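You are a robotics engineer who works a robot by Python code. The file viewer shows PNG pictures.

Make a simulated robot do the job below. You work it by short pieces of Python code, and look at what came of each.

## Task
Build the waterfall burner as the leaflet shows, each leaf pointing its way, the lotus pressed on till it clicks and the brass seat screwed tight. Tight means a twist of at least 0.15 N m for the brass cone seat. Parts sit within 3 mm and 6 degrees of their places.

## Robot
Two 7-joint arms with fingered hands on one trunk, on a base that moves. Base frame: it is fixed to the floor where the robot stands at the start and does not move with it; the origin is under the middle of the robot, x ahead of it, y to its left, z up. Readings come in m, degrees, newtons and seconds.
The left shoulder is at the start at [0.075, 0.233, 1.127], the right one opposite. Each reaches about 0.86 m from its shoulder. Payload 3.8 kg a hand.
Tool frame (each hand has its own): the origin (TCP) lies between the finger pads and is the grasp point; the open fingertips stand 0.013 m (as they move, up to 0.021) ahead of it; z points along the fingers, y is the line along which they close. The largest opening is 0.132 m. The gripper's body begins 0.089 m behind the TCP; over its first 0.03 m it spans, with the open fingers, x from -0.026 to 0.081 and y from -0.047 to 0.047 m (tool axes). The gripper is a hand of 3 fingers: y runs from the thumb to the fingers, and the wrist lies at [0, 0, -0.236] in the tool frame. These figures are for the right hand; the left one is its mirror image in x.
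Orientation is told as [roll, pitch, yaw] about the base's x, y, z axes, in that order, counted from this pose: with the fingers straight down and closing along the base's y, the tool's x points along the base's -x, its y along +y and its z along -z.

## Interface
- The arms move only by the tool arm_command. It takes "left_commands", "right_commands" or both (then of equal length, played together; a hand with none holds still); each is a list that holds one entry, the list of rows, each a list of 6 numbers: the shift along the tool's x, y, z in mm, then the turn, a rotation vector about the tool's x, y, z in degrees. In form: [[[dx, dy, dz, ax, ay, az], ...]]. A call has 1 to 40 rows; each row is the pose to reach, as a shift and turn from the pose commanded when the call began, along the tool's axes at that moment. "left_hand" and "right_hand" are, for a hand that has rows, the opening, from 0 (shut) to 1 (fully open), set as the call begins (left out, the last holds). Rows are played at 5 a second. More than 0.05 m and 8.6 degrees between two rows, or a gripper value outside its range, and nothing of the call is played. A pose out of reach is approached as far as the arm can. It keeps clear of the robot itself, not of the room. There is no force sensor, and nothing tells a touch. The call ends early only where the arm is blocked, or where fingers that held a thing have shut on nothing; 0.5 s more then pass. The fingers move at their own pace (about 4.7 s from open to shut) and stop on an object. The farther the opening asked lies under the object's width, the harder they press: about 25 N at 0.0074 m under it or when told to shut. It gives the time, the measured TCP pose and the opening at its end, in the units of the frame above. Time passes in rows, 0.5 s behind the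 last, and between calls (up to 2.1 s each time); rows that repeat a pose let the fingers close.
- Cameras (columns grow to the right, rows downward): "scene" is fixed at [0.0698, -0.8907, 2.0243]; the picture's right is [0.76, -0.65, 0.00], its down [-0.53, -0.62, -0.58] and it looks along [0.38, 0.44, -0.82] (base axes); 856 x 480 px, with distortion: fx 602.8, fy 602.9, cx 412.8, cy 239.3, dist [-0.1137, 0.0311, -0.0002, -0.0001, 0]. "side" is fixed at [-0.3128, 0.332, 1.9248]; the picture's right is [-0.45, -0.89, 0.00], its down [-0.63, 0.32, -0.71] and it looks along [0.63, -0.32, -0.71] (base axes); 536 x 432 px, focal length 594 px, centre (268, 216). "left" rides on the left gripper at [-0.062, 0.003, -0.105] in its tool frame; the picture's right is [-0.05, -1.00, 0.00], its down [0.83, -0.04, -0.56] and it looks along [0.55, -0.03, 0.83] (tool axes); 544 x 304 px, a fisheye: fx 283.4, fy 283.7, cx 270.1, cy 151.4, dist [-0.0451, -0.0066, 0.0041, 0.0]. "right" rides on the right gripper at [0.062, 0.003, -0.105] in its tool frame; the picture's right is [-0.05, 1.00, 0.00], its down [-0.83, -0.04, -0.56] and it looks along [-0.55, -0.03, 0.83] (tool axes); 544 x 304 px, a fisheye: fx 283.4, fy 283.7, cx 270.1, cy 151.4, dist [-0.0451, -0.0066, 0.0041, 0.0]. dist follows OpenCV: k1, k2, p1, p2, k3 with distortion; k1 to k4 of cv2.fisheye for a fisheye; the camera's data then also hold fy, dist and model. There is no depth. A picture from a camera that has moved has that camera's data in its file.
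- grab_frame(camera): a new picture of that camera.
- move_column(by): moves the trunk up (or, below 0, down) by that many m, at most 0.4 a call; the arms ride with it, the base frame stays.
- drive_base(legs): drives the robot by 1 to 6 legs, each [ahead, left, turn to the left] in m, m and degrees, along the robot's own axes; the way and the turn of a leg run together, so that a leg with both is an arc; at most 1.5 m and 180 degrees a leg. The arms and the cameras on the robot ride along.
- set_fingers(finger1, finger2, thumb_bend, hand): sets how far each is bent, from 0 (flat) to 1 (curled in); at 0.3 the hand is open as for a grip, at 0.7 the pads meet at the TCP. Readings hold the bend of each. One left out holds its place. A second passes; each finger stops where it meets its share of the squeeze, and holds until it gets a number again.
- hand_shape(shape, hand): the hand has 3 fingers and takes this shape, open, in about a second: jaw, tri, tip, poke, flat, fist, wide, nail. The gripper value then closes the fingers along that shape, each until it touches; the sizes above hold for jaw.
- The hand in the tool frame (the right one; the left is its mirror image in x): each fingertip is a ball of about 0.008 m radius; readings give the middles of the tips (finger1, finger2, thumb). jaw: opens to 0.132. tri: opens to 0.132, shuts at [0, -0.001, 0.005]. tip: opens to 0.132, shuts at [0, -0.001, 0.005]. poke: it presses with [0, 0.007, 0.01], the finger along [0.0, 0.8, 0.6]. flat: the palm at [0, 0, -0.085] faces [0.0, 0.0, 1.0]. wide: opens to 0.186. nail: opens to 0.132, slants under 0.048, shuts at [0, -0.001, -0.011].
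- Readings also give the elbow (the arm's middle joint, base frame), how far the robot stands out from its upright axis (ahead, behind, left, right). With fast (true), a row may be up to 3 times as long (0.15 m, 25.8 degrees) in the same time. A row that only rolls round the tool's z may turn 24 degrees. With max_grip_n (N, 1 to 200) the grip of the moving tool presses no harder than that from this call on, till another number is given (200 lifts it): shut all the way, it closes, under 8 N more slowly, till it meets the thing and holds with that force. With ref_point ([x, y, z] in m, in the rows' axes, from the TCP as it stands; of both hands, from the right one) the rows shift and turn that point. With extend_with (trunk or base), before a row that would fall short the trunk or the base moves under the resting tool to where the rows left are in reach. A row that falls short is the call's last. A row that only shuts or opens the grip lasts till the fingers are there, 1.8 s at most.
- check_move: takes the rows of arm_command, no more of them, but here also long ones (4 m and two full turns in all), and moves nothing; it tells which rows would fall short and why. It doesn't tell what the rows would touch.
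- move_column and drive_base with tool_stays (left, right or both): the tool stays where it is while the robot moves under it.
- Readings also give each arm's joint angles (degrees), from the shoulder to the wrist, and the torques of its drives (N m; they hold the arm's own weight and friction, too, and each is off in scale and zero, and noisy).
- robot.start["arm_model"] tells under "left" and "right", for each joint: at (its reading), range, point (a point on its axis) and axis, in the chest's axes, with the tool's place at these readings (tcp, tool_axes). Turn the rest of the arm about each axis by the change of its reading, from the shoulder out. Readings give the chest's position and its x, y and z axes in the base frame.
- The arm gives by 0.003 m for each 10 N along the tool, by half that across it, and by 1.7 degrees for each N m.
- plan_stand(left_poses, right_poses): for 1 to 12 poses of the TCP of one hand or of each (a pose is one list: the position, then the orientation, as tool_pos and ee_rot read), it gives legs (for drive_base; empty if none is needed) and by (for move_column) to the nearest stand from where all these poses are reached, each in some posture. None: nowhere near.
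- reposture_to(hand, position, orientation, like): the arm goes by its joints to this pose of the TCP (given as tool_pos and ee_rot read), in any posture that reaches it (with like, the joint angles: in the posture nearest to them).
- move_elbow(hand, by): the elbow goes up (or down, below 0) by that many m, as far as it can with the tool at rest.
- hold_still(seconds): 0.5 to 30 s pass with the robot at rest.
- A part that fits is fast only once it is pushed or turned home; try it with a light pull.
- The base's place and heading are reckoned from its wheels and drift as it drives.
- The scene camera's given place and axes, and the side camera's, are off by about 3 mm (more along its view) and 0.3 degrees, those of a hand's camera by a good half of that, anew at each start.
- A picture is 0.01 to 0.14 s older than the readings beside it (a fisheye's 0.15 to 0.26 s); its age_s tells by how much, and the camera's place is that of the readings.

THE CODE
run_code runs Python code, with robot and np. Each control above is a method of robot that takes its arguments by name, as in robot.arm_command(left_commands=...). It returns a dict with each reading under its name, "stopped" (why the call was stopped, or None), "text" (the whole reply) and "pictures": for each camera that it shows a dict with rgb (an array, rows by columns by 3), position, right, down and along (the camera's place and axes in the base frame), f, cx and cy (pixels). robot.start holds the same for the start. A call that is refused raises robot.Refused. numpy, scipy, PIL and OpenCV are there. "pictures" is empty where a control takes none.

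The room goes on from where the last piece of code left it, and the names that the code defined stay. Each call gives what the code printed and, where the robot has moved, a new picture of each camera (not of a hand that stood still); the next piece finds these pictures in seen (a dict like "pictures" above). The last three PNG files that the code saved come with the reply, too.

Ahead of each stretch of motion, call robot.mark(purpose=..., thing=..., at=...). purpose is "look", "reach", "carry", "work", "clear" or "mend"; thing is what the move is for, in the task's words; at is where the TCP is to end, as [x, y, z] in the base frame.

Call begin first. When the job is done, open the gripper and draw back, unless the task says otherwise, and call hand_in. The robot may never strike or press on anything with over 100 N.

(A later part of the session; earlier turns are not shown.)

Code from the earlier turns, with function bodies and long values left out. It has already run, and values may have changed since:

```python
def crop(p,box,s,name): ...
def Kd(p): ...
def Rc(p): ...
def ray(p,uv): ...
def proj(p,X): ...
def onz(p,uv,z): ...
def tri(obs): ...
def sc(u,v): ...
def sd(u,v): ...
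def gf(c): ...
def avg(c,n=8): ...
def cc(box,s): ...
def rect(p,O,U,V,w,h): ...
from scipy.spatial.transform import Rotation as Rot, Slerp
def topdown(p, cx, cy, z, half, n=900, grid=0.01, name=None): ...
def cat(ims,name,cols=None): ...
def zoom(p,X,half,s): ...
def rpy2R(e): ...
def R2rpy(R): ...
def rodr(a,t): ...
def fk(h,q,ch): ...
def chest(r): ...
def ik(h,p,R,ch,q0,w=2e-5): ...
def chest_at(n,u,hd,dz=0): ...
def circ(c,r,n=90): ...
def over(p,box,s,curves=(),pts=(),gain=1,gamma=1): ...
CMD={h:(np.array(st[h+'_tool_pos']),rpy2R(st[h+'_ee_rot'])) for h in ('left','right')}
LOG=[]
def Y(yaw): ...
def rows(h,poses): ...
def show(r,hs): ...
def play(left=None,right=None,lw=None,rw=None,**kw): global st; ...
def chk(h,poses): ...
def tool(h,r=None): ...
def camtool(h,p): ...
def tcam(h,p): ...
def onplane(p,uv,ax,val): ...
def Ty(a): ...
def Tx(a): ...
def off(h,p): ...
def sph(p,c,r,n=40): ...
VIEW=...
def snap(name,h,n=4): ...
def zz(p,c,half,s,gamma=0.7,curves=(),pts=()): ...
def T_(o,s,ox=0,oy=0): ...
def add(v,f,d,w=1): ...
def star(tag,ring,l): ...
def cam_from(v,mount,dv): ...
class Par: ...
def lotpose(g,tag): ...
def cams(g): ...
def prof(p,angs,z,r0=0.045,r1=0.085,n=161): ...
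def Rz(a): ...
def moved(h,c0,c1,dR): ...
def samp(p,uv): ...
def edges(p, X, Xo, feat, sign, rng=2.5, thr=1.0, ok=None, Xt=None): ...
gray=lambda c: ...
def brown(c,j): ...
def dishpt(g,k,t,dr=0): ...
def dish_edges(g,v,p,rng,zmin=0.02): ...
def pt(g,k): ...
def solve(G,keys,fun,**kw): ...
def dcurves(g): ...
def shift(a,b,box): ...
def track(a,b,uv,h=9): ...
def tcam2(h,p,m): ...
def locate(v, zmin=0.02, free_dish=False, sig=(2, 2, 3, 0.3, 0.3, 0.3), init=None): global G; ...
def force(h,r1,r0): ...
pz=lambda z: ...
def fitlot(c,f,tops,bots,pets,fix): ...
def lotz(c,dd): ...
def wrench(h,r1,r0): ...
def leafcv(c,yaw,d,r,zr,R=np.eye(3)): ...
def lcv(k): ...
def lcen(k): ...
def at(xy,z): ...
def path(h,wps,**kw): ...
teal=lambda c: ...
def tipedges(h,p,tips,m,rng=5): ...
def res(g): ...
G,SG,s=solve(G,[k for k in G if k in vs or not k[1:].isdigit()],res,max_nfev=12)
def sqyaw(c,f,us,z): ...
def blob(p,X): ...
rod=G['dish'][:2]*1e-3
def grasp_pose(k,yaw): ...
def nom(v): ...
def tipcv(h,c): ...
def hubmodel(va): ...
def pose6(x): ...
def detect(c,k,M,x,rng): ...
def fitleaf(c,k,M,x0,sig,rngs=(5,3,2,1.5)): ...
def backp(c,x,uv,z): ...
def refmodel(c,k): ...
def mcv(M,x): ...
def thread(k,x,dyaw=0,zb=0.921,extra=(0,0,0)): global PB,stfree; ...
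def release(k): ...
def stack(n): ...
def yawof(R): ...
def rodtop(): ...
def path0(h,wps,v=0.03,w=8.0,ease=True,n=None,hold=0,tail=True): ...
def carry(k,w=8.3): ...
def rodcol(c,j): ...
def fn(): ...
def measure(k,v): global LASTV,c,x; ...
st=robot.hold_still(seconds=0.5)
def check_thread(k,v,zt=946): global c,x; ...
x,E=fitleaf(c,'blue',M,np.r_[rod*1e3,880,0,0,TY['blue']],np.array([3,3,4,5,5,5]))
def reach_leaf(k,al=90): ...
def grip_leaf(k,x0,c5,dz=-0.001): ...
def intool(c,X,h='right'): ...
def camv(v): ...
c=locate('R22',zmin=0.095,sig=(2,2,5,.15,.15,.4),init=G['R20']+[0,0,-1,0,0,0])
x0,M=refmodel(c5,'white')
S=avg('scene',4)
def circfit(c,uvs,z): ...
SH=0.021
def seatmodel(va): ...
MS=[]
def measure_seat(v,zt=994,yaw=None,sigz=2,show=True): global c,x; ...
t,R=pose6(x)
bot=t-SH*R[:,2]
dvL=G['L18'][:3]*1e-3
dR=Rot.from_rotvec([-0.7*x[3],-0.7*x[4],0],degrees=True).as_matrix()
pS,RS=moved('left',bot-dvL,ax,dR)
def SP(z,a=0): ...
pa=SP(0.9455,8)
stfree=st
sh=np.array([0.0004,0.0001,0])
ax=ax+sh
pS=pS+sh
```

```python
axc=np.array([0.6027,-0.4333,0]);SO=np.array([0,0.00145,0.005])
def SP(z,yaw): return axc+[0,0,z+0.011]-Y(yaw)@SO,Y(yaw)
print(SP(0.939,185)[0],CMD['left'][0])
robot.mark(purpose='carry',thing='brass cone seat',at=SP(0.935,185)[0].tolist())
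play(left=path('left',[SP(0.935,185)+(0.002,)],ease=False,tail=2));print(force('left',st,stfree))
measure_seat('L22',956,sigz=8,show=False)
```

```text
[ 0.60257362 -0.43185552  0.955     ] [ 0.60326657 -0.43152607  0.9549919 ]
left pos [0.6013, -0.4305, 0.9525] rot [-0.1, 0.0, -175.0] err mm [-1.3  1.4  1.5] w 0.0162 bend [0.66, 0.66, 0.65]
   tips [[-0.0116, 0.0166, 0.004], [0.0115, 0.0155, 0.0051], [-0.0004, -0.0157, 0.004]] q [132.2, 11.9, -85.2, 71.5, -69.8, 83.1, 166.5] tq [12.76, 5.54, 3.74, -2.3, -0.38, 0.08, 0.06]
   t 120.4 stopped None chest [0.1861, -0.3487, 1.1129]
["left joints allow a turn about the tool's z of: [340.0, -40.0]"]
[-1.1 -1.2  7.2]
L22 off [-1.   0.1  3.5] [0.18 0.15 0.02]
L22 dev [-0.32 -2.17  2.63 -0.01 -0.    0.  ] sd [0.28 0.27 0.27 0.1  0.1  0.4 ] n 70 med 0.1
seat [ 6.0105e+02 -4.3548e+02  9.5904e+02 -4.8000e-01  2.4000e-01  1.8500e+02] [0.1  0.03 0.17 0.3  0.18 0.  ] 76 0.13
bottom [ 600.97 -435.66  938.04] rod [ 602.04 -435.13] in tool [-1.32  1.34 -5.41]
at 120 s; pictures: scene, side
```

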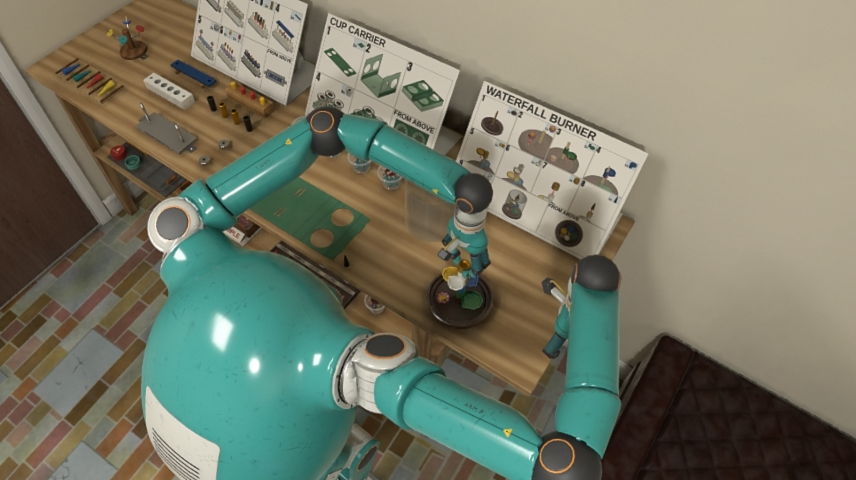

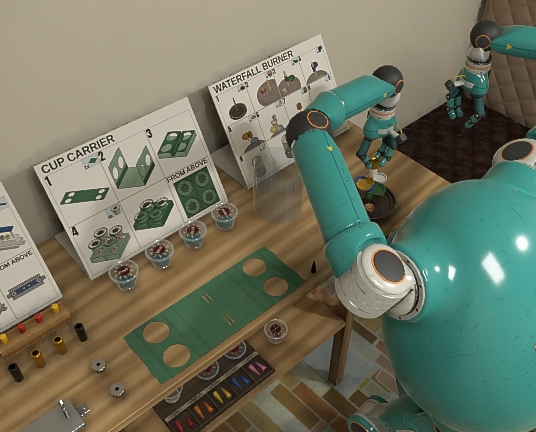

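```python
YAW=185.0
def roll(a,dz=0,step=22,lw=None,ease=True,pre=0,post=0,**kw):
    # turn clockwise by a (deg) about the seat's axis
    global st,YAW
    N=int(np.ceil(abs(a)/step+(1 if ease else 0)));wt=np.ones(N)
    if ease and N>2: wt[[0,-1]]=0.5
    s=np.r_[np.zeros(pre),np.cumsum(wt)/wt.sum(),np.ones(post)]
    rw=[[0,0,float(dz*1e3*u),0,0,float(a*u)] for u in s]
    if lw is not None: kw['left_hand']=lw/0.132
    st=robot.arm_command(left_commands=[rw],ref_point=[0,0.00145,0],**kw)
    p,R=CMD['left'];o=p+R@[0,0.00145,0];R2_=R@Rz(a);CMD['left']=(o-R2_@[0,0.00145,0]+R[:,2]*dz,R2_);YAW-=a
    show(st,['left']);LOG.append((dict(CMD),st));print('yaw',YAW,'F',force('left',st,stfree),[l for l in st['text'].split('\n') if 'allow' in l or 'short' in l])
robot.mark(purpose='work',thing='brass cone seat',at=SP(0.935,15)[0].tolist())
roll(170,post=1)
measure_seat('L23',956,sigz=8)
```

```text
left pos [0.5999, -0.4342, 0.953] rot [0.0, 0.0, 15.2] err mm [-3.2  0.5  2. ] w 0.0159 bend [0.66, 0.66, 0.65]
   tips [[-0.0119, 0.015, 0.0046], [0.0115, 0.0155, 0.0051], [0.0007, -0.0167, 0.004]] q [125.0, 10.0, -74.6, 70.8, -80.5, 91.1, -1.2] tq [12.83, 6.47, 3.62, -1.91, -0.89, 0.3, 0.03]
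   t 122.6 stopped None chest [0.1852, -0.3501, 1.1137]
yaw 15.0 F [-2.5 -2.4  7.4] ["left joints allow a turn about the tool's z of: [170.0, -210.0]"]
L23 off [-1.8  0.7  2.2] [-0.12  0.05  0.21]
L23 dev [-0.73 -1.65  2.34 -0.02  0.01  0.  ] sd [0.27 0.27 0.18 0.1  0.1  0.4 ] n 94 med 0.11
seat [ 6.0328e+02 -4.3508e+02  9.5947e+02  3.5000e-01  1.1000e-01  1.5000e+01] [0.11 0.05 0.19 0.32 0.19 0.  ] 74 0.23
bottom [ 603.23 -434.95  938.47] rod [ 602.04 -435.13] in tool [-1.24  1.   -6.12]
at 123 s; pictures: scene, left, side, q29.png
```

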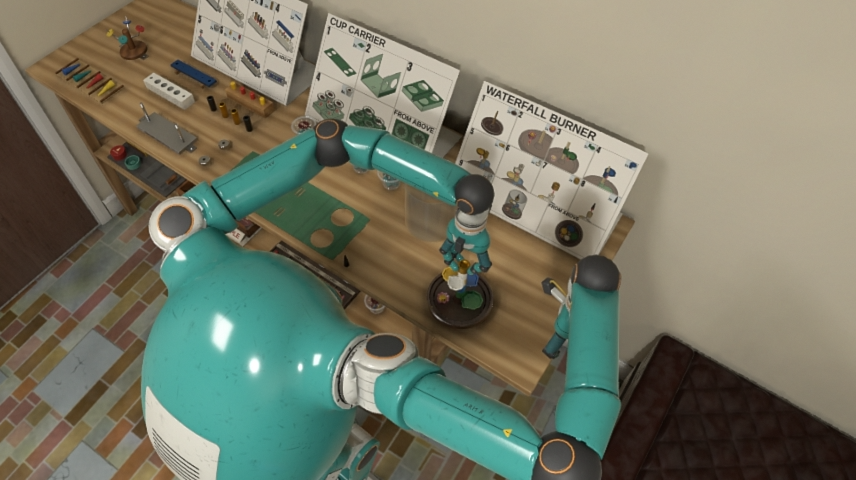

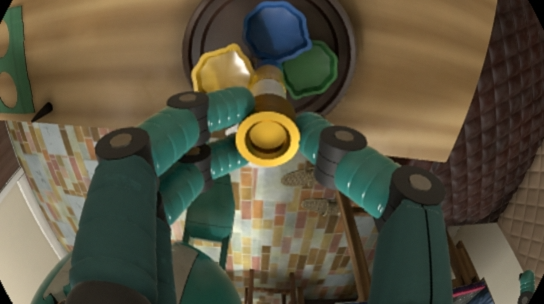

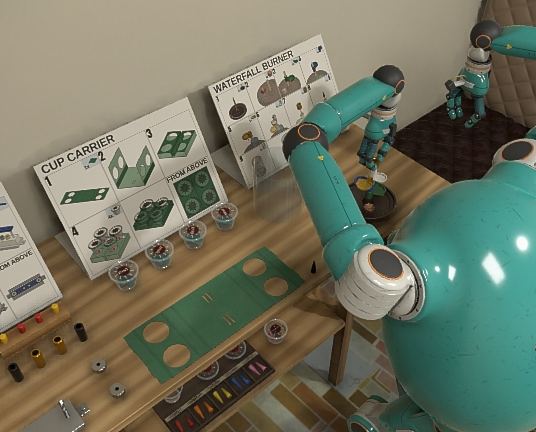

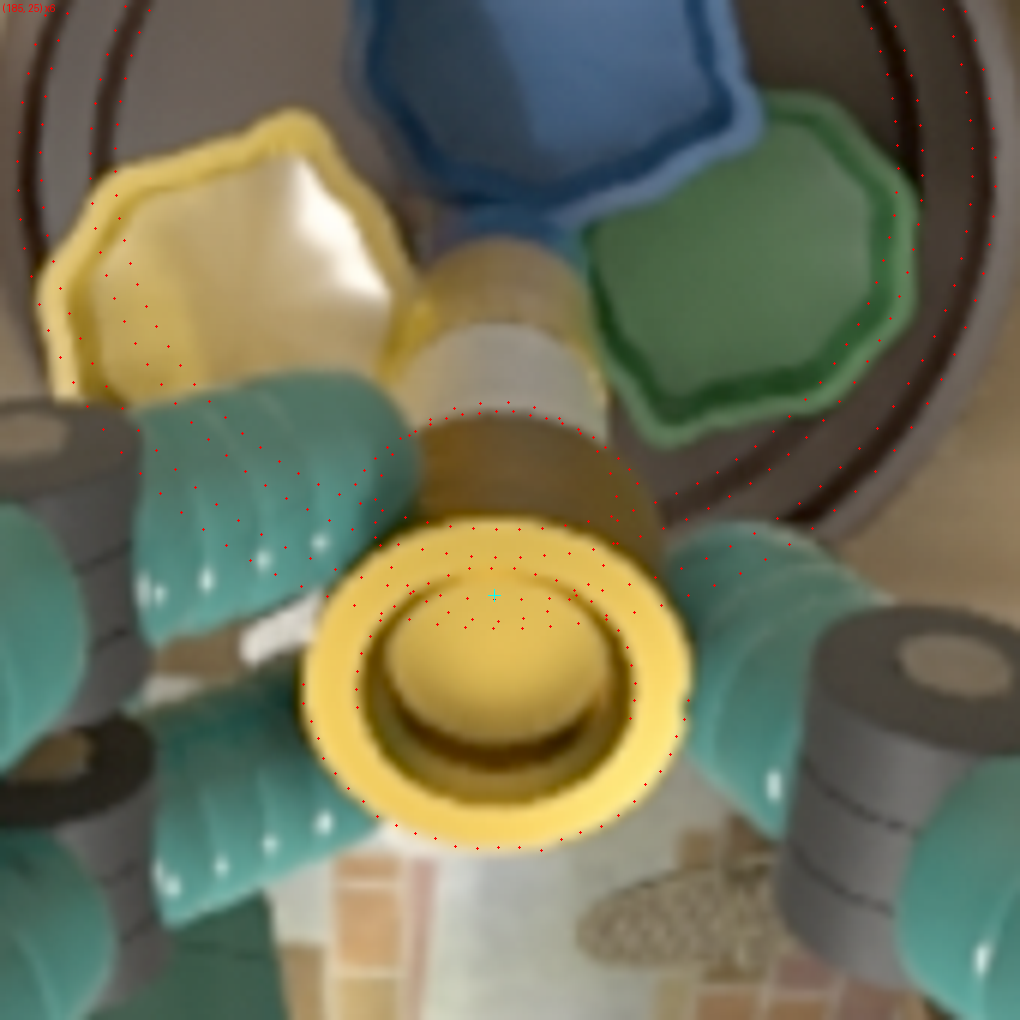

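```python
def roll(a,d=(0,0,0),step=22,lw=None,ease=True,pre=0,post=0,**kw):
    global st,YAW
    N=int(np.ceil(abs(a)/step+(1 if ease else 0)));wt=np.ones(N)
    if ease and N>2: wt[[0,-1]]=0.5
    s=np.r_[np.zeros(pre),np.cumsum(wt)/wt.sum(),np.ones(post)];p,R=CMD['left'];dt=R.T@np.array(d,float)*1e3
    rw=[[float(v) for v in dt*u]+[0,0,float(a*u)] for u in s]
    if lw is not None: kw['left_hand']=lw/0.132
    st=robot.arm_command(left_commands=[rw],ref_point=[0,0.00145,0],**kw)
    o=p+R@[0,0.00145,0];R2_=R@Rz(a);CMD['left']=(o-R2_@[0,0.00145,0]+np.array(d),R2_);YAW-=a
    show(st,['left']);LOG.append((dict(CMD),st));print('yaw',YAW,'F',force('left',st,stfree),[l for l in st['text'].split('\n') if 'allow' in l or 'short' in l])
def handz(v): return round(VIEW[v][2][0][2]*1e3+G[v][2],2)
robot.mark(purpose='work',thing='brass cone seat',at=SP(0.9345,-150)[0].tolist())
roll(165,(-0.0006,-0.0004,-0.0005),post=1)
measure_seat('L24',956,sigz=8);print([handz(v) for v in('L21','L22','L23','L24')])
```

```text
left pos [0.6019, -0.4306, 0.9525] rot [0.1, -0.1, -149.7] err mm [0.5 1.8 2. ] w 0.0161 bend [0.66, 0.66, 0.65]
   tips [[-0.0119, 0.015, 0.0046], [0.0118, 0.0147, 0.003], [0.0007, -0.0167, 0.004]] q [121.5, 9.5, -69.8, 71.7, -85.4, 94.9, -165.5] tq [13.33, 5.14, 4.91, -0.92, -0.27, 0.22, 0.08]
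   t 124.8 stopped None chest [0.1855, -0.35, 1.1137]
yaw -150.0 F [ 0.  -1.2  4.9] ["left joints allow a turn about the tool's z of: [0.0, -340.0]"]
L24 off [-1.3 -0.   2.5] [-0.    0.17  0.19]
L24 dev [-0.25 -1.93  2.38  0.1   0.05 -0.03] sd [0.3  0.2  0.21 0.08 0.11 0.4 ] n 87 med 0.11
seat [ 6.0041e+02 -4.3593e+02  9.5824e+02 -5.7000e-01 -4.3000e-01  2.1000e+02] [0.08 0.06 0.17 0.27 0.21 0.  ] 75 0.14
bottom [ 600.57 -436.14  937.24] rod [ 602.04 -435.13] in tool [-1.39  0.98 -5.36]
[np.float64(954.39), np.float64(953.63), np.float64(953.34), np.float64(952.88)]
at 125 s; pictures: scene, left, side, q30.png
```

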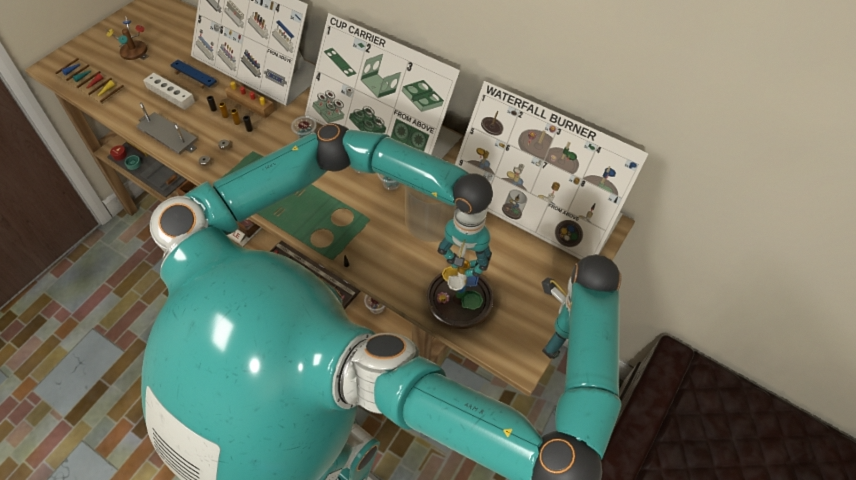

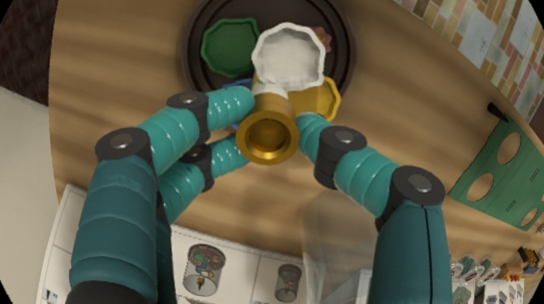

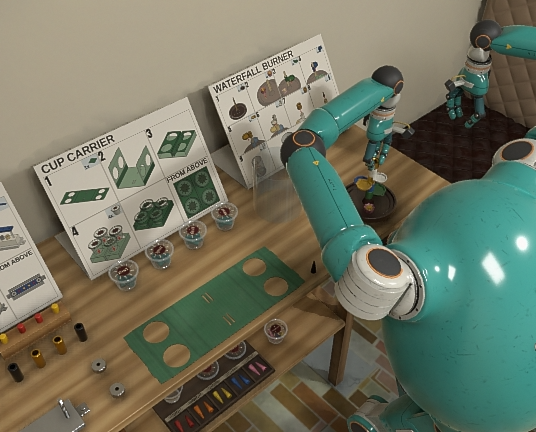

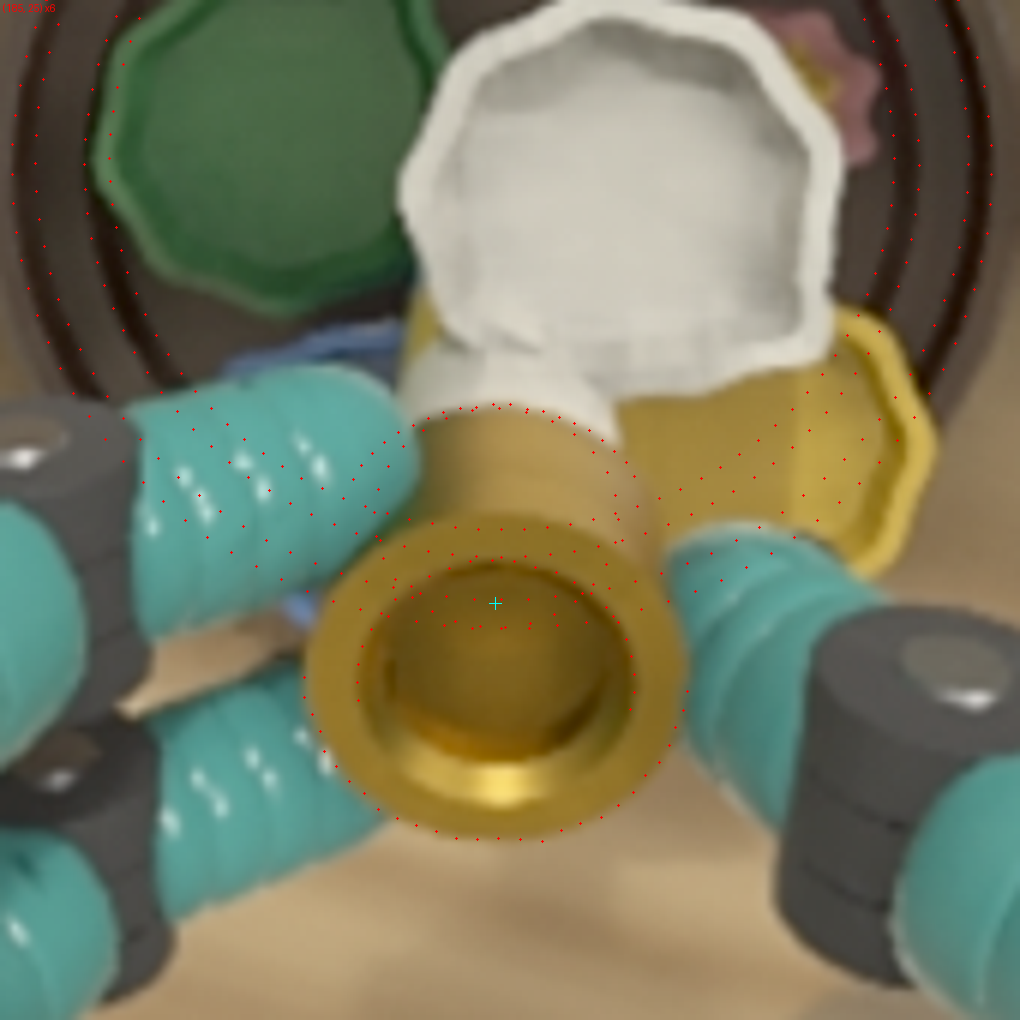

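```python
def regrip(dz=0.0,a=335):
    p,R=CMD['left'];robot.mark(purpose='work',thing='brass cone seat',at=(p+[0,0,dz]).tolist())
    play(left=[(p+[0,0,dz],R)],lw=0.031)
    assert st['left_width']>0.026
    roll(-a,step=23.5)
    play(left=[CMD['left']]*2,lw=0)
def seat_top(c,x):
    uv=proj(c,x[:3]*1e-3);zs=np.linspace(0.94,0.97,601);e=np.linalg.norm(proj(c,np.c_[zs*0+rod[0],zs*0+rod[1],zs])-uv,axis=1);return round(zs[e.argmin()]*1e3,2),e.min().round(2)
print(seat_top(c,x))
regrip(0.0022)
```

```text
(np.float64(955.25), np.float64(0.44))
left pos [0.6021, -0.4303, 0.9523] rot [0.1, -0.1, -149.8] err mm [ 0.7  2.1 -0.4] w 0.0195 bend [0.64, 0.64, 0.64]
   tips [[-0.0127, 0.0182, 0.0058], [0.0118, 0.0169, 0.0049], [-0.0001, -0.0186, 0.0041]] q [121.5, 9.5, -69.8, 71.6, -85.4, 94.9, -165.6] tq [14.62, 5.31, 5.56, -1.03, -0.22, 0.05, 0.07]
   t 125.4 stopped None chest [0.1856, -0.3499, 1.1137]
["left joints allow a turn about the tool's z of: [0.0, -340.0]"]
Traceback (most recent call last):
  File "code76", line 11, in <module>
    regrip(0.0022)
    ~~~~~~^^^^^^^^
  File "code76", line 5, in regrip
    assert st['left_width']>0.026
           ^^^^^^^^^^^^^^^^^^^^^^
AssertionError
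at 125 s; pictures: scene, left, side
```

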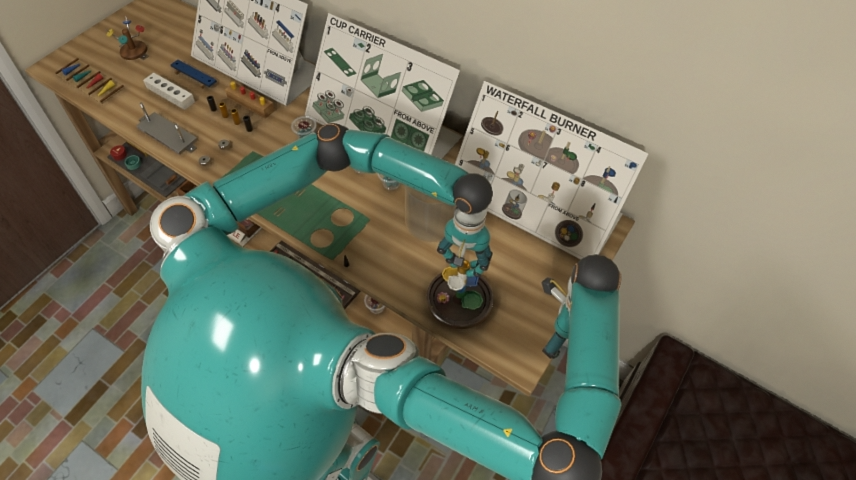

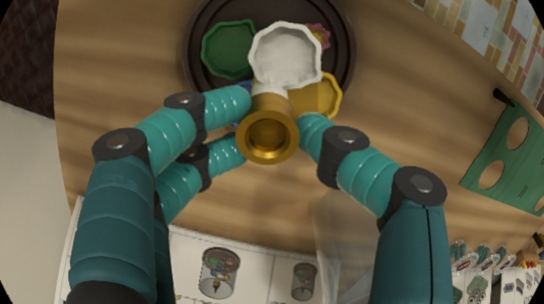

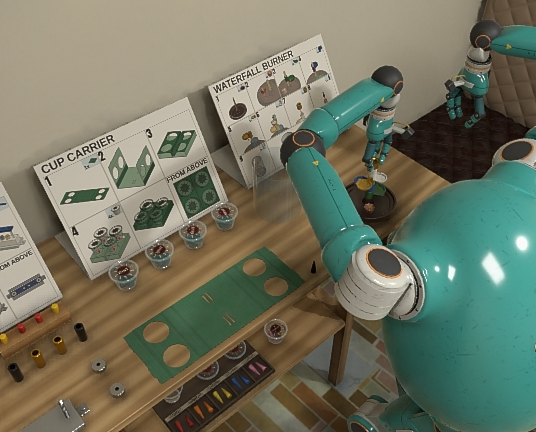

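```python
robot.mark(purpose='work',thing='brass cone seat',at=CMD['left'][0].tolist())
roll(-335,step=23.5,pre=1);stfree=st
play(left=[CMD['left']]*3,lw=0,max_grip_n=9)
roll(335,(0,0,-0.001),step=23.5,post=1)
measure_seat('L25',957,sigz=8,show=False);print(seat_top(c,x),handz('L25'))
```

```text
left pos [0.6024, -0.4303, 0.9508] rot [-0.3, 0.0, -174.7] err mm [ 0.4  2.  -1.9] w 0.0305 bend [0.61, 0.61, 0.61]
   tips [[-0.012, 0.0248, 0.0052], [0.0118, 0.0234, 0.0041], [-0.0006, -0.0242, 0.0034]] q [131.3, 11.8, -84.3, 71.7, -71.0, 83.9, 167.2] tq [15.56, 6.3, 6.35, -2.36, -0.02, -0.12, 0.02]
   t 129.6 stopped None chest [0.1863, -0.3488, 1.1132]
yaw 185.0 F [0.2 0.1 0.2] ["left joints allow a turn about the tool's z of: [340.0, -40.0]"]
left pos [0.6022, -0.4301, 0.9507] rot [-0.3, 0.1, -174.8] err mm [ 0.2  2.2 -2. ] w 0.0179 bend [0.64, 0.64, 0.65]
   tips [[-0.0121, 0.0182, 0.0056], [0.0121, 0.0181, 0.0053], [0.0003, -0.0161, 0.0036]] q [131.3, 11.8, -84.2, 71.8, -71.1, 83.9, 167.1] tq [15.82, 6.4, 6.85, -2.57, 0.08, -0.26, 0.1]
   t 131.2 stopped None chest [0.1864, -0.3488, 1.1132]
["left joints allow a turn about the tool's z of: [340.0, -40.0]"]
left pos [0.6011, -0.4302, 0.9501] rot [-0.3, 0.1, -150.2] err mm [-0.3  2.2 -1.6] w 0.0174 bend [0.64, 0.65, 0.66]
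   tips [[-0.0112, 0.0168, 0.005], [0.0121, 0.0174, 0.0054], [0.0003, -0.0161, 0.0036]] q [121.2, 9.4, -69.7, 71.8, -85.8, 95.2, -165.7] tq [16.76, 4.44, 7.25, -1.71, -0.41, -0.79, 0.04]
   t 134.8 stopped None chest [0.1861, -0.3485, 1.1132]
yaw -150.0 F [-1.9  2.7 -0.5] ["left joints allow a turn about the tool's z of: [0.0, -340.0]"]
L25 off [-0.5  1.6 -0.4] [ 0.25  0.21 -0.19]
L25 dev [-0.43 -0.54 -1.11 -0.08 -0.02  0.03] sd [0.26 0.17 0.22 0.07 0.1  0.4 ] n 86 med 0.1
seat [ 6.0067e+02 -4.3539e+02  9.5750e+02 -7.0000e-01 -7.0000e-02  2.1000e+02] [0.09 0.06 0.17 0.3  0.22 0.  ] 73 0.15
bottom [ 600.7  -435.64  936.5 ] rod [ 602.04 -435.13] in tool [-1.43  1.94 -6.9 ]
(np.float64(955.35), np.float64(1.19)) 950.59
at 135 s; pictures: scene, left, side
```

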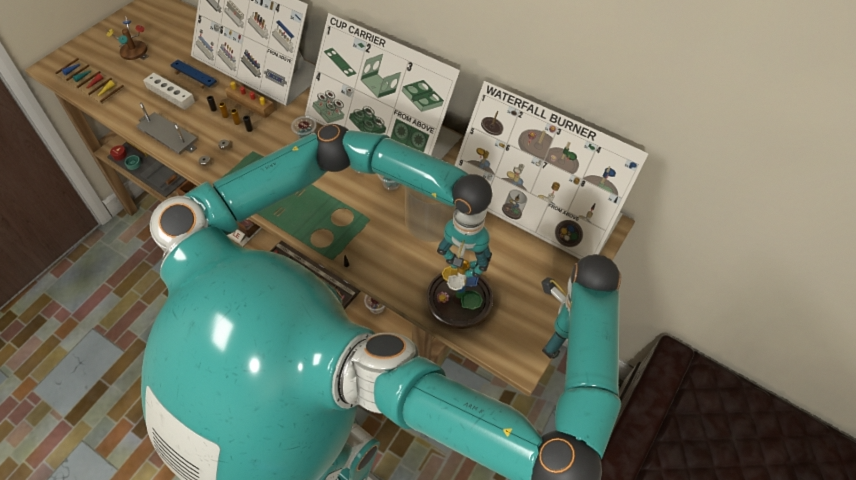

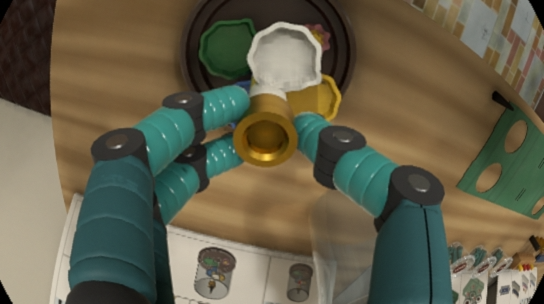

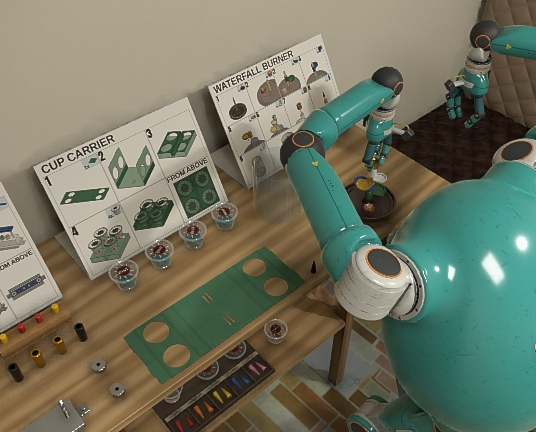

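```python
out={}
for v in ('L21','L22','L23','L24','L25'):
    cv_=camv(v);yw=yawof(VIEW[v][2][1])
    xs,E=fitleaf(cv_,'seat',MS,np.r_[rod*1e3+1.3*np.array([np.cos(np.radians(yw)),np.sin(np.radians(yw))]),958,0,0,yw],np.array([3,3,3,5,5,.001]));out[v]=xs
    if v!='L23':
        xw,E=fitleaf(cv_,'white',M[-1:],np.r_[rod*1e3,930.4,0,0,194.5],np.array([1,1,.01,.01,.01,3]))
    print(v,seat_top(cv_,xs))
cat([zz(camv(v),(272,95),80,5,0.8,[circ(at(rod,0.9304),0.01,30)]) for v in('L24','L25')],fn())
for u in [(285,25),(252,58),(320,82),(275,80),(268,92),(268,162),(268,118)]:
    try: print(u,track(L24,L25,u,7).round(2))
    except Exception as e: print(u,'x')
```

```text
seat [ 6.0058e+02 -4.3471e+02  9.5922e+02 -1.3300e+00  1.8000e-01  1.8500e+02] [0.1  0.03 0.17 0.31 0.19 0.  ] 75 0.13
white [ 601.9  -434.51  930.4     0.      0.    194.63] [0.04 0.15 0.01 0.01 0.01 0.32] 54 0.14
L21 (np.float64(956.9), np.float64(1.35))
seat [ 6.0105e+02 -4.3549e+02  9.5905e+02 -4.8000e-01  2.4000e-01  1.8500e+02] [0.1  0.03 0.17 0.3  0.18 0.  ] 76 0.12
white [ 602.19 -435.12  930.4     0.      0.    194.52] [0.04 0.15 0.01 0.01 0.01 0.32] 54 0.13
L22 (np.float64(957.35), np.float64(0.59))
seat [ 6.0329e+02 -4.3508e+02  9.5949e+02  3.5000e-01  1.2000e-01  1.5000e+01] [0.11 0.05 0.19 0.32 0.19 0.  ] 74 0.2
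L23 (np.float64(957.5), np.float64(0.76))
seat [ 6.0041e+02 -4.3593e+02  9.5824e+02 -5.7000e-01 -4.3000e-01  2.1000e+02] [0.08 0.06 0.17 0.27 0.21 0.  ] 75 0.12
white [ 601.6  -434.53  930.4     0.     -0.    190.43] [0.04 0.16 0.01 0.01 0.01 0.33] 54 0.16
L24 (np.float64(955.25), np.float64(0.45))
seat [ 6.0066e+02 -4.3539e+02  9.5752e+02 -7.0000e-01 -8.0000e-02  2.1000e+02] [0.09 0.06 0.17 0.3  0.22 0.  ] 73 0.14
white [ 601.86 -434.25  930.4     0.     -0.    193.14] [0.04 0.16 0.01 0.01 0.01 0.34] 54 0.18
L25 (np.float64(955.35), np.float64(1.19))
(285, 25) [-5.37 -0.46]
(252, 58) [-4.55  1.43]
(320, 82) [-1.94 -1.45]
(275, 80) x
(268, 92) [-2.82  0.91]
(268, 162) [-1.91  1.77]
(268, 118) [-3.01  1.93]
at 135 s; pictures: q31.png
```

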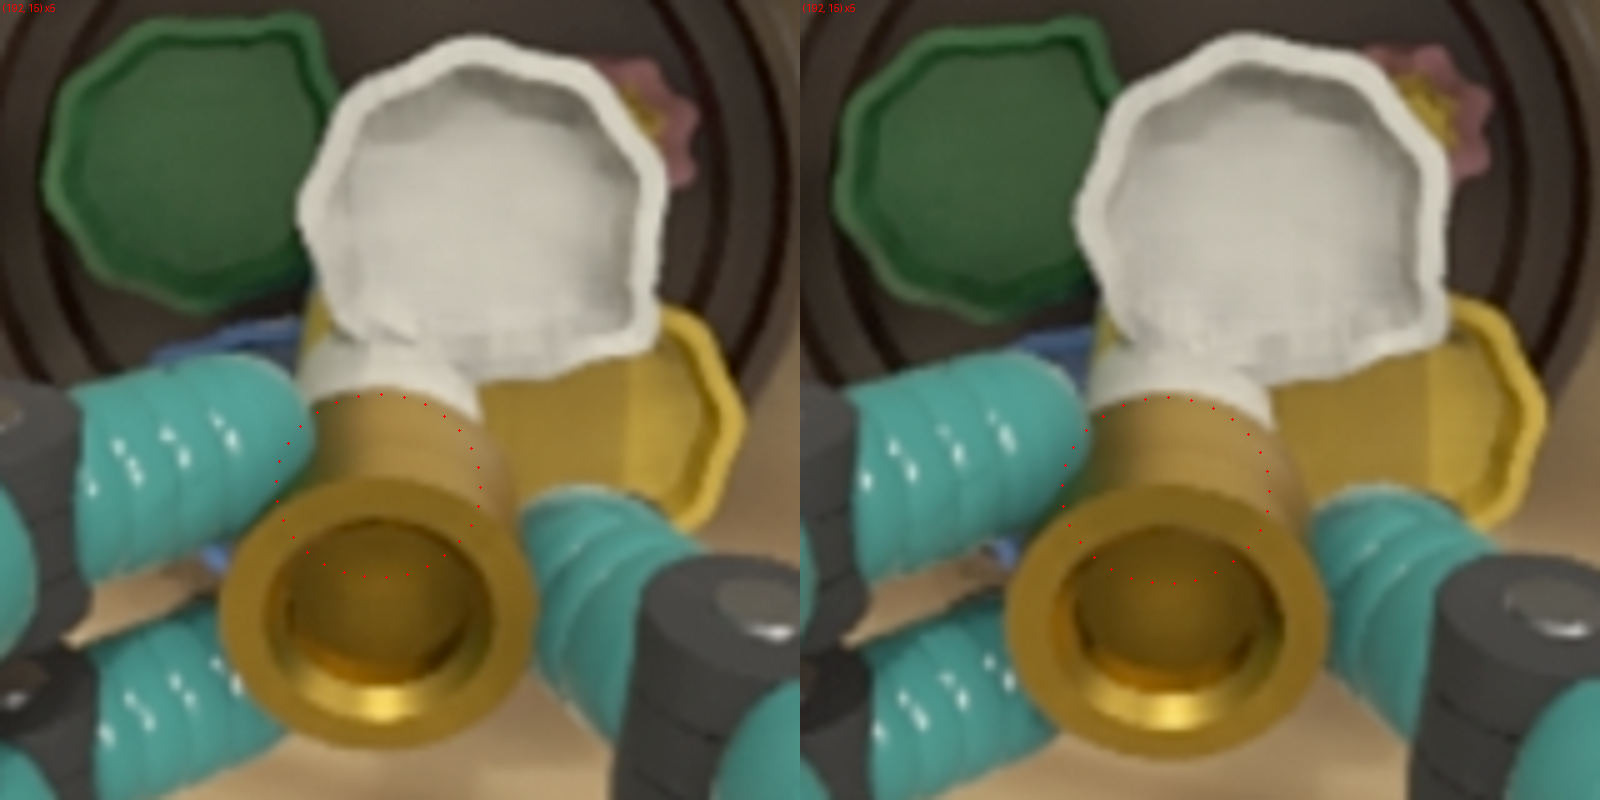

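```python
def back(a=335,g=9):
    global stfree
    robot.mark(purpose='work',thing='brass cone seat',at=CMD['left'][0].tolist())
    roll(-a,step=23.5,pre=3,lw=0.031);stfree=st
    play(left=[CMD['left']],lw=0,max_grip_n=g)
def seatz(v):
    measure_seat(v,957,sigz=8,show=False);yw=np.radians(yawof(CMD['left'][1]));u=np.array([np.cos(yw),np.sin(yw)]);ref=rod*1e3
    if abs((yawof(CMD['left'][1])-200+180)%360-180)<50:
        xw,E=fitleaf(c,'white',M[-1:],np.r_[rod*1e3,930.4,0,0,193.5],np.array([1,1,.01,.01,.01,3]));ref=xw[:2]
    print('seat top by size',x[2].round(2),'by ray',(x[2]-1.7*(x[:2]-ref)@u).round(2),'hand',handz(v))
back()
roll(335,(0,0,-0.0008),step=23.5,post=1);seatz('L26')
```

```text
left pos [0.6024, -0.43, 0.9509] rot [-0.1, 0.0, -174.7] err mm [ 0.4  2.3 -0.8] w 0.0314 bend [0.61, 0.61, 0.6]
   tips [[-0.0119, 0.0229, 0.0048], [0.0115, 0.0232, 0.0054], [-0.0004, -0.0244, 0.004]] q [131.9, 11.9, -85.3, 71.7, -69.9, 83.0, 166.8] tq [15.52, 6.56, 6.03, -2.5, 0.07, -0.07, 0.11]
   t 139.6 stopped None chest [0.1863, -0.3489, 1.1133]
yaw 185.0 F [ 0.3 -0.2  0.1] ["left joints allow a turn about the tool's z of: [340.0, -40.0]"]
left pos [0.6024, -0.43, 0.9506] rot [-0.1, -0.2, -175.1] err mm [ 0.4  2.3 -1.1] w 0.0197 bend [0.65, 0.65, 0.64]
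   tips [[-0.0116, 0.017, 0.0048], [0.0114, 0.0161, 0.0051], [-0.0006, -0.0186, 0.0042]] q [131.9, 11.9, -85.2, 71.7, -70.0, 83.0, 166.6] tq [15.17, 6.46, 6.08, -2.48, 0.03, 0.07, 0.08]
   t 140.8 stopped None chest [0.1864, -0.3489, 1.1133]
["left joints allow a turn about the tool's z of: [340.0, -40.0]"]
left pos [0.6008, -0.4311, 0.9491] rot [0.0, -0.1, -150.1] err mm [-0.6  1.3 -1.8] w 0.0194 bend [0.65, 0.66, 0.64]
   tips [[-0.0114, 0.0162, 0.0054], [0.0114, 0.0161, 0.0051], [0.0001, -0.0175, 0.0039]] q [121.2, 9.5, -69.9, 71.9, -85.7, 94.8, -165.6] tq [15.41, 4.13, 6.84, -1.29, 0.07, -0.05, 0.07]
   t 144.4 stopped None chest [0.1863, -0.3489, 1.1133]
yaw -150.0 F [ 0.5  0.5 -0.3] ["left joints allow a turn about the tool's z of: [0.0, -340.0]"]
L26 off [-0.6  0.6 -1.6] [ 0.05  0.13 -0.08]
L26 dev [ 0.11 -0.86 -0.72 -0.53 -0.04  0.05] sd [0.29 0.16 0.21 0.07 0.11 0.4 ] n 108 med 0.14
seat [ 6.0050e+02 -4.3457e+02  9.5661e+02 -1.0200e+00 -2.2000e-01  2.1000e+02] [0.08 0.05 0.16 0.25 0.22 0.  ] 75 0.13
bottom [ 600.58 -434.95  935.61] rod [ 602.04 -435.13] in tool [-1.5   0.65 -6.42]
white [ 601.78 -433.5   930.4     0.     -0.    188.79] [0.04 0.17 0.01 0.01 0.01 0.36] 53 0.13
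seat top by size 956.61 by ray 953.82 hand 950.18
at 144 s; pictures: scene, side
```

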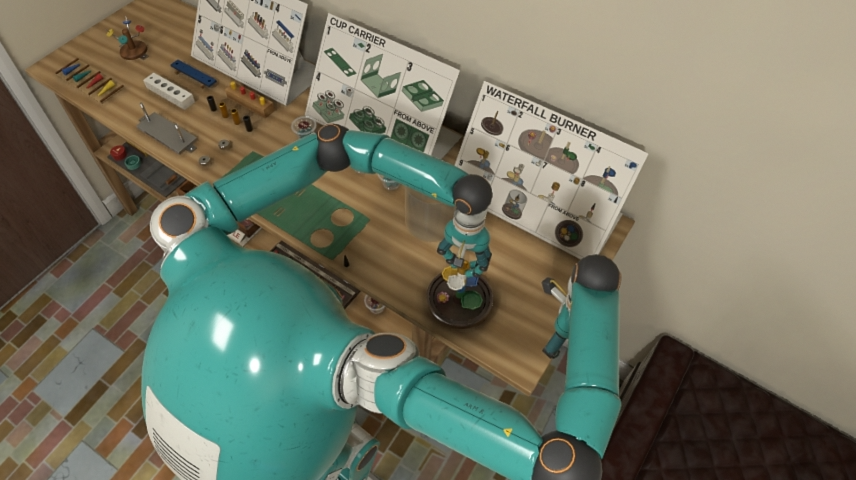

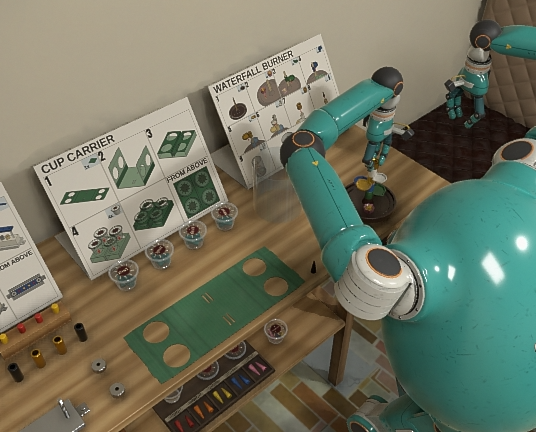

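```python
Sref=S
def dishturn():
    q=avg('scene',2);d=track(Sref,q,(442.5,297.5),7);a=onz(Sref,(442.5,297.5),0.83);b=onz(Sref,np.array([442.5,297.5])+d,0.83);print('lotus moved mm',((b-a)*1e3).round(2));return np.linalg.norm(b-a)
dishturn()
def tq7(): return st['left_joint torques'][6]
back()
for i in range(2):
    roll(167.5,(0,0,-0.00045),step=23.5)
    if dishturn()>0.001 or tq7()<-0.03: break
seatz('L27')
```

```text
lotus moved mm [0.48 0.92 0.  ]
left pos [0.6011, -0.4297, 0.9499] rot [-0.3, 0.0, -174.7] err mm [-0.9  2.6 -1. ] w 0.0317 bend [0.61, 0.61, 0.6]
   tips [[-0.0121, 0.0236, 0.0044], [0.0113, 0.0237, 0.0044], [-0.0001, -0.0236, 0.0045]] q [130.9, 11.7, -83.8, 71.7, -71.7, 84.2, 167.5] tq [15.64, 6.41, 6.2, -2.67, 0.06, -0.02, 0.12]
   t 149.4 stopped None chest [0.1863, -0.3489, 1.1133]
yaw 185.0 F [ 0.  -0.2 -0.6] ["left joints allow a turn about the tool's z of: [340.0, -40.0]"]
left pos [0.6013, -0.4295, 0.9499] rot [-0.3, 0.0, -174.8] err mm [-0.7  2.8 -1. ] w 0.0195 bend [0.64, 0.65, 0.64]
   tips [[-0.0121, 0.018, 0.0054], [0.0117, 0.0158, 0.0043], [-0.0001, -0.0171, 0.0041]] q [130.8, 11.7, -83.8, 71.7, -71.7, 84.2, 167.3] tq [15.19, 6.06, 6.46, -2.42, 0.04, -0.18, 0.11]
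   t 150.9 stopped None chest [0.1863, -0.3489, 1.1133]
["left joints allow a turn about the tool's z of: [340.0, -40.0]"]
left pos [0.6006, -0.4338, 0.9499] rot [0.2, 0.1, 17.5] err mm [-1.9  1.3 -0.6] w 0.0174 bend [0.65, 0.65, 0.65]
   tips [[-0.012, 0.0173, 0.0052], [0.0117, 0.0158, 0.0043], [-0.0001, -0.0171, 0.0041]] q [124.3, 9.7, -74.1, 70.7, -81.2, 91.6, 1.1] tq [15.21, 7.48, 5.88, -1.93, -0.84, 0.17, 0.12]
   t 153.2 stopped None chest [0.186, -0.3491, 1.1133]
yaw 17.5 F [-2.9 -1.6  1. ] ["left joints allow a turn about the tool's z of: [170.0, -170.0]"]
lotus moved mm [0.51 0.81 0.  ]
left pos [0.602, -0.4294, 0.949] rot [-0.2, 0.3, -149.7] err mm [ 0.6  3.  -1. ] w 0.0183 bend [0.65, 0.65, 0.65]
   tips [[-0.012, 0.0173, 0.0052], [0.0117, 0.0158, 0.0043], [-0.0001, -0.0171, 0.0041]] q [121.2, 9.3, -69.8, 71.9, -86.0, 95.1, -165.1] tq [16.14, 3.38, 6.76, -0.91, 0.21, -0.56, 0.1]
   t 155.5 stopped None chest [0.1864, -0.3486, 1.1133]
yaw -150.0 F [0.5 2.8 1. ] ["left joints allow a turn about the tool's z of: [0.0, -340.0]"]
lotus moved mm [0.53 0.83 0.  ]
L27 off [-0.6  1.  -0.7] [ 0.35 -0.05  0.27]
L27 dev [ 0.66  0.3  -0.32 -0.42 -0.06  0.05] sd [0.32 0.17 0.23 0.07 0.12 0.4 ] n 101 med 0.14
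seat [ 6.0108e+02 -4.3417e+02  9.5565e+02 -9.3000e-01  3.0000e-02  2.1000e+02] [0.08 0.06 0.16 0.28 0.23 0.  ] 73 0.12
bottom [ 601.07 -434.51  934.65] rod [ 602.04 -435.13] in tool [-1.85  1.31 -5.94]
white [ 602.42 -433.78  930.4     0.     -0.    192.06] [0.04 0.16 0.01 0.01 0.01 0.33] 54 0.12
seat top by size 955.65 by ray 953.34 hand 949.68
at 155 s; pictures: scene, side
```

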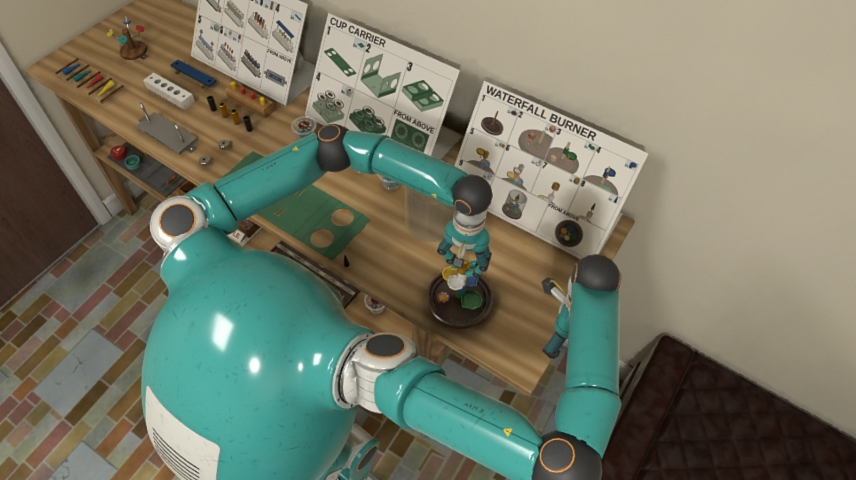

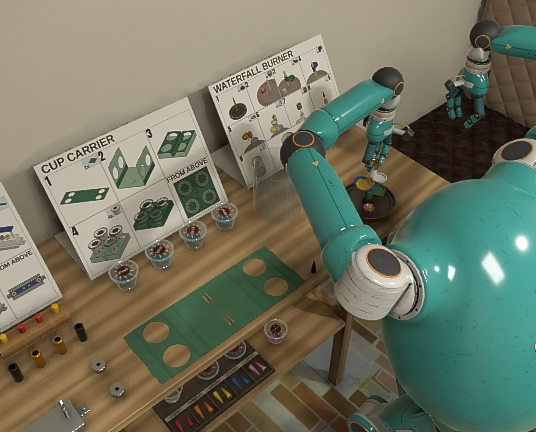

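```python
REF=np.array([-0.0005,0.0015,0])
def roll(a,d=(0,0,0),step=22,lw=None,ease=True,pre=0,post=0,**kw):
    global st,YAW
    N=int(np.ceil(abs(a)/step+(1 if ease else 0)));wt=np.ones(N)
    if ease and N>2: wt[[0,-1]]=0.5
    s=np.r_[np.zeros(pre),np.cumsum(wt)/wt.sum(),np.ones(post)];p,R=CMD['left'];dt=R.T@np.array(d,float)*1e3
    rw=[[float(v) for v in dt*u]+[0,0,float(a*u)] for u in s]
    if lw is not None: kw['left_hand']=lw/0.132
    st=robot.arm_command(left_commands=[rw],ref_point=REF.tolist(),**kw)
    o=p+R@REF;R2_=R@Rz(a);CMD['left']=(o-R2_@REF+np.array(d),R2_);YAW-=a
    LOG.append((dict(CMD),st));print('yaw',YAW,'read',st['left_ee_rot'],st['left_tool_pos'],'j7',st['left_joint angles'][6],'tq7',tq7(),'F',force('left',st,stfree),'w',st['left_width'],st['stopped'])
def back(a=335,g=9,d=(0,0,0)):
    global stfree
    robot.mark(purpose='work',thing='brass cone seat',at=CMD['left'][0].tolist())
    roll(-a,d,step=23.5,pre=3,lw=0.031);stfree=st
    play(left=[CMD['left']],lw=0,max_grip_n=g)
Sref0=Sref;Sref=avg('scene',4)
p,R=CMD['left'];d=(p+R@[0,0.00145,0]+[-0.00025,0.00015,0])-(p+R@REF)
back(d=d)
for i in range(2):
    roll(167.5,(0,0,-0.00045),step=23.5)
    if dishturn()>0.001 or tq7()<-0.02: break
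seatz('L28')
```

```text
yaw 185.0 read [-0.2, 0.2, -174.7] [0.603, -0.4303, 0.9482] j7 167.7 tq7 0.08 F [-0.4  0.4  0.8] w 0.03 None
left pos [0.6027, -0.4302, 0.9488] rot [-0.3, 0.2, -175.0] err mm [ 0.5  1.8 -1.2] w 0.0159 bend [0.63, 0.66, 0.66]
   tips [[-0.0121, 0.0185, 0.0052], [0.0113, 0.0162, 0.0056], [0.0008, -0.0168, 0.0048]] q [130.2, 11.6, -83.0, 71.8, -72.8, 84.6, 167.4] tq [15.27, 5.94, 6.49, -2.26, 0.12, -0.25, 0.07]
   t 161.9 stopped None chest [0.1863, -0.3488, 1.1133]
["left joints allow a turn about the tool's z of: [340.0, -40.0]"]
yaw 17.5 read [0.2, 0.3, 17.3] [0.6007, -0.4345, 0.9485] j7 1.3 tq7 -0.05 F [-1.7 -1.5 -0. ] w 0.0151 None
lotus moved mm [-0.15  0.34  0.  ]
L28 off [-2.7 -0.4 -1.1] [-0.07  0.22 -0.07]
L28 dev [-0.63 -2.09 -0.73 -0.03  0.   -0.  ] sd [0.27 0.27 0.18 0.1  0.1  0.4 ] n 94 med 0.14
seat [ 6.0350e+02 -4.3478e+02  9.5599e+02 -3.2000e-01 -2.0000e-02  1.7500e+01] [0.12 0.05 0.25 0.26 0.21 0.  ] 70 0.21
bottom [ 603.51 -434.9   934.99] rod [ 602.04 -435.13] in tool [-2.95  1.65 -7.15]
seat top by size 955.99 by ray 953.45 hand 948.82
at 164 s; pictures: scene, left, side
```

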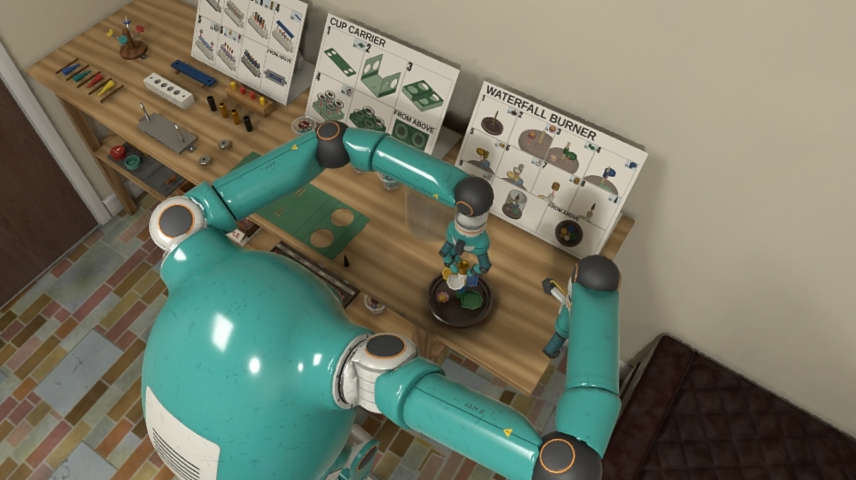

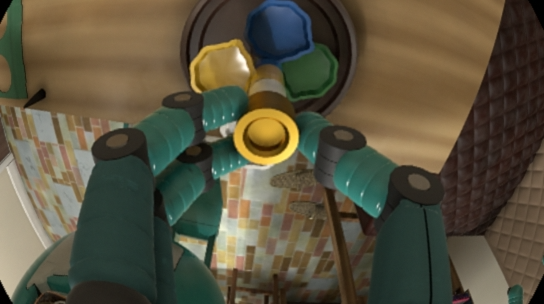

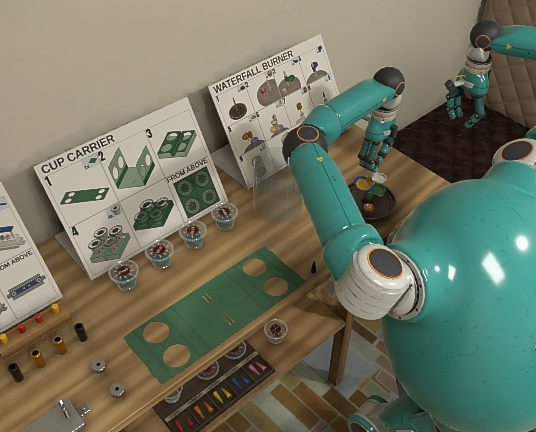

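```python
print(st['left_fingertips'],st['left_bend'])
base7=[r['left_joint torques'][6] for c_,r in LOG[:-1]];print('baseline',np.mean(base7),np.std(base7),len(base7))
p,R=CMD['left'];p=p+[-0.0003,-0.0003,0]
robot.mark(purpose='work',thing='brass cone seat',at=p.tolist())
play(left=[(p,R)]*3,lw=0.027);stfree=st
play(left=[(p,R)],lw=0,max_grip_n=25)
Sref=avg('scene',4)
roll(20,(0,0,-0.002),step=6);dishturn();print(st['left_fingertips'])
```

```text
[[-0.0123, 0.0184, 0.0067], [0.0122, 0.0151, 0.0042], [-0.0002, -0.017, 0.0041]] [0.64, 0.66, 0.66]
baseline 0.0795 0.023052476367337774 60
left pos [0.6018, -0.4341, 0.9485] rot [0.1, 0.2, 17.6] err mm [ 0.3  1.3 -1.1] w 0.0267 bend [0.62, 0.62, 0.62]
   tips [[-0.0115, 0.0227, 0.0041], [0.0111, 0.0209, 0.0051], [-0.0003, -0.0225, 0.0039]] q [124.0, 9.7, -73.9, 71.1, -81.7, 91.6, 1.4] tq [15.7, 5.09, 6.36, -1.39, -0.04, -0.09, 0.1]
   t 165.6 stopped None chest [0.1862, -0.3489, 1.1133]
["left joints allow a turn about the tool's z of: [170.0, -170.0]"]
left pos [0.6015, -0.4348, 0.9478] rot [0.1, 0.2, 17.6] err mm [-0.   0.6 -1.8] w 0.0183 bend [0.65, 0.65, 0.65]
   tips [[-0.0115, 0.0161, 0.0053], [0.0121, 0.0162, 0.0035], [-0.0006, -0.016, 0.0027]] q [123.9, 9.6, -74.0, 70.9, -81.8, 91.5, 1.4] tq [15.89, 5.31, 6.13, -1.81, -0.2, 0.16, 0.06]
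   t 166.8 stopped None chest [0.1863, -0.3491, 1.1133]
["left joints allow a turn about the tool's z of: [170.0, -170.0]"]
yaw -2.5 read [0.2, 0.0, -1.9] [0.6002, -0.4347, 0.948] j7 -17.9 tq7 -0.03 F [-1.5 -2.4  2.5] w 0.0182 None
lotus moved mm [0.07 0.11 0.  ]
[[-0.0115, 0.0161, 0.0053], [0.0121, 0.0162, 0.0035], [-0.0006, -0.016, 0.0027]]
at 168 s; pictures: scene, left, side
```

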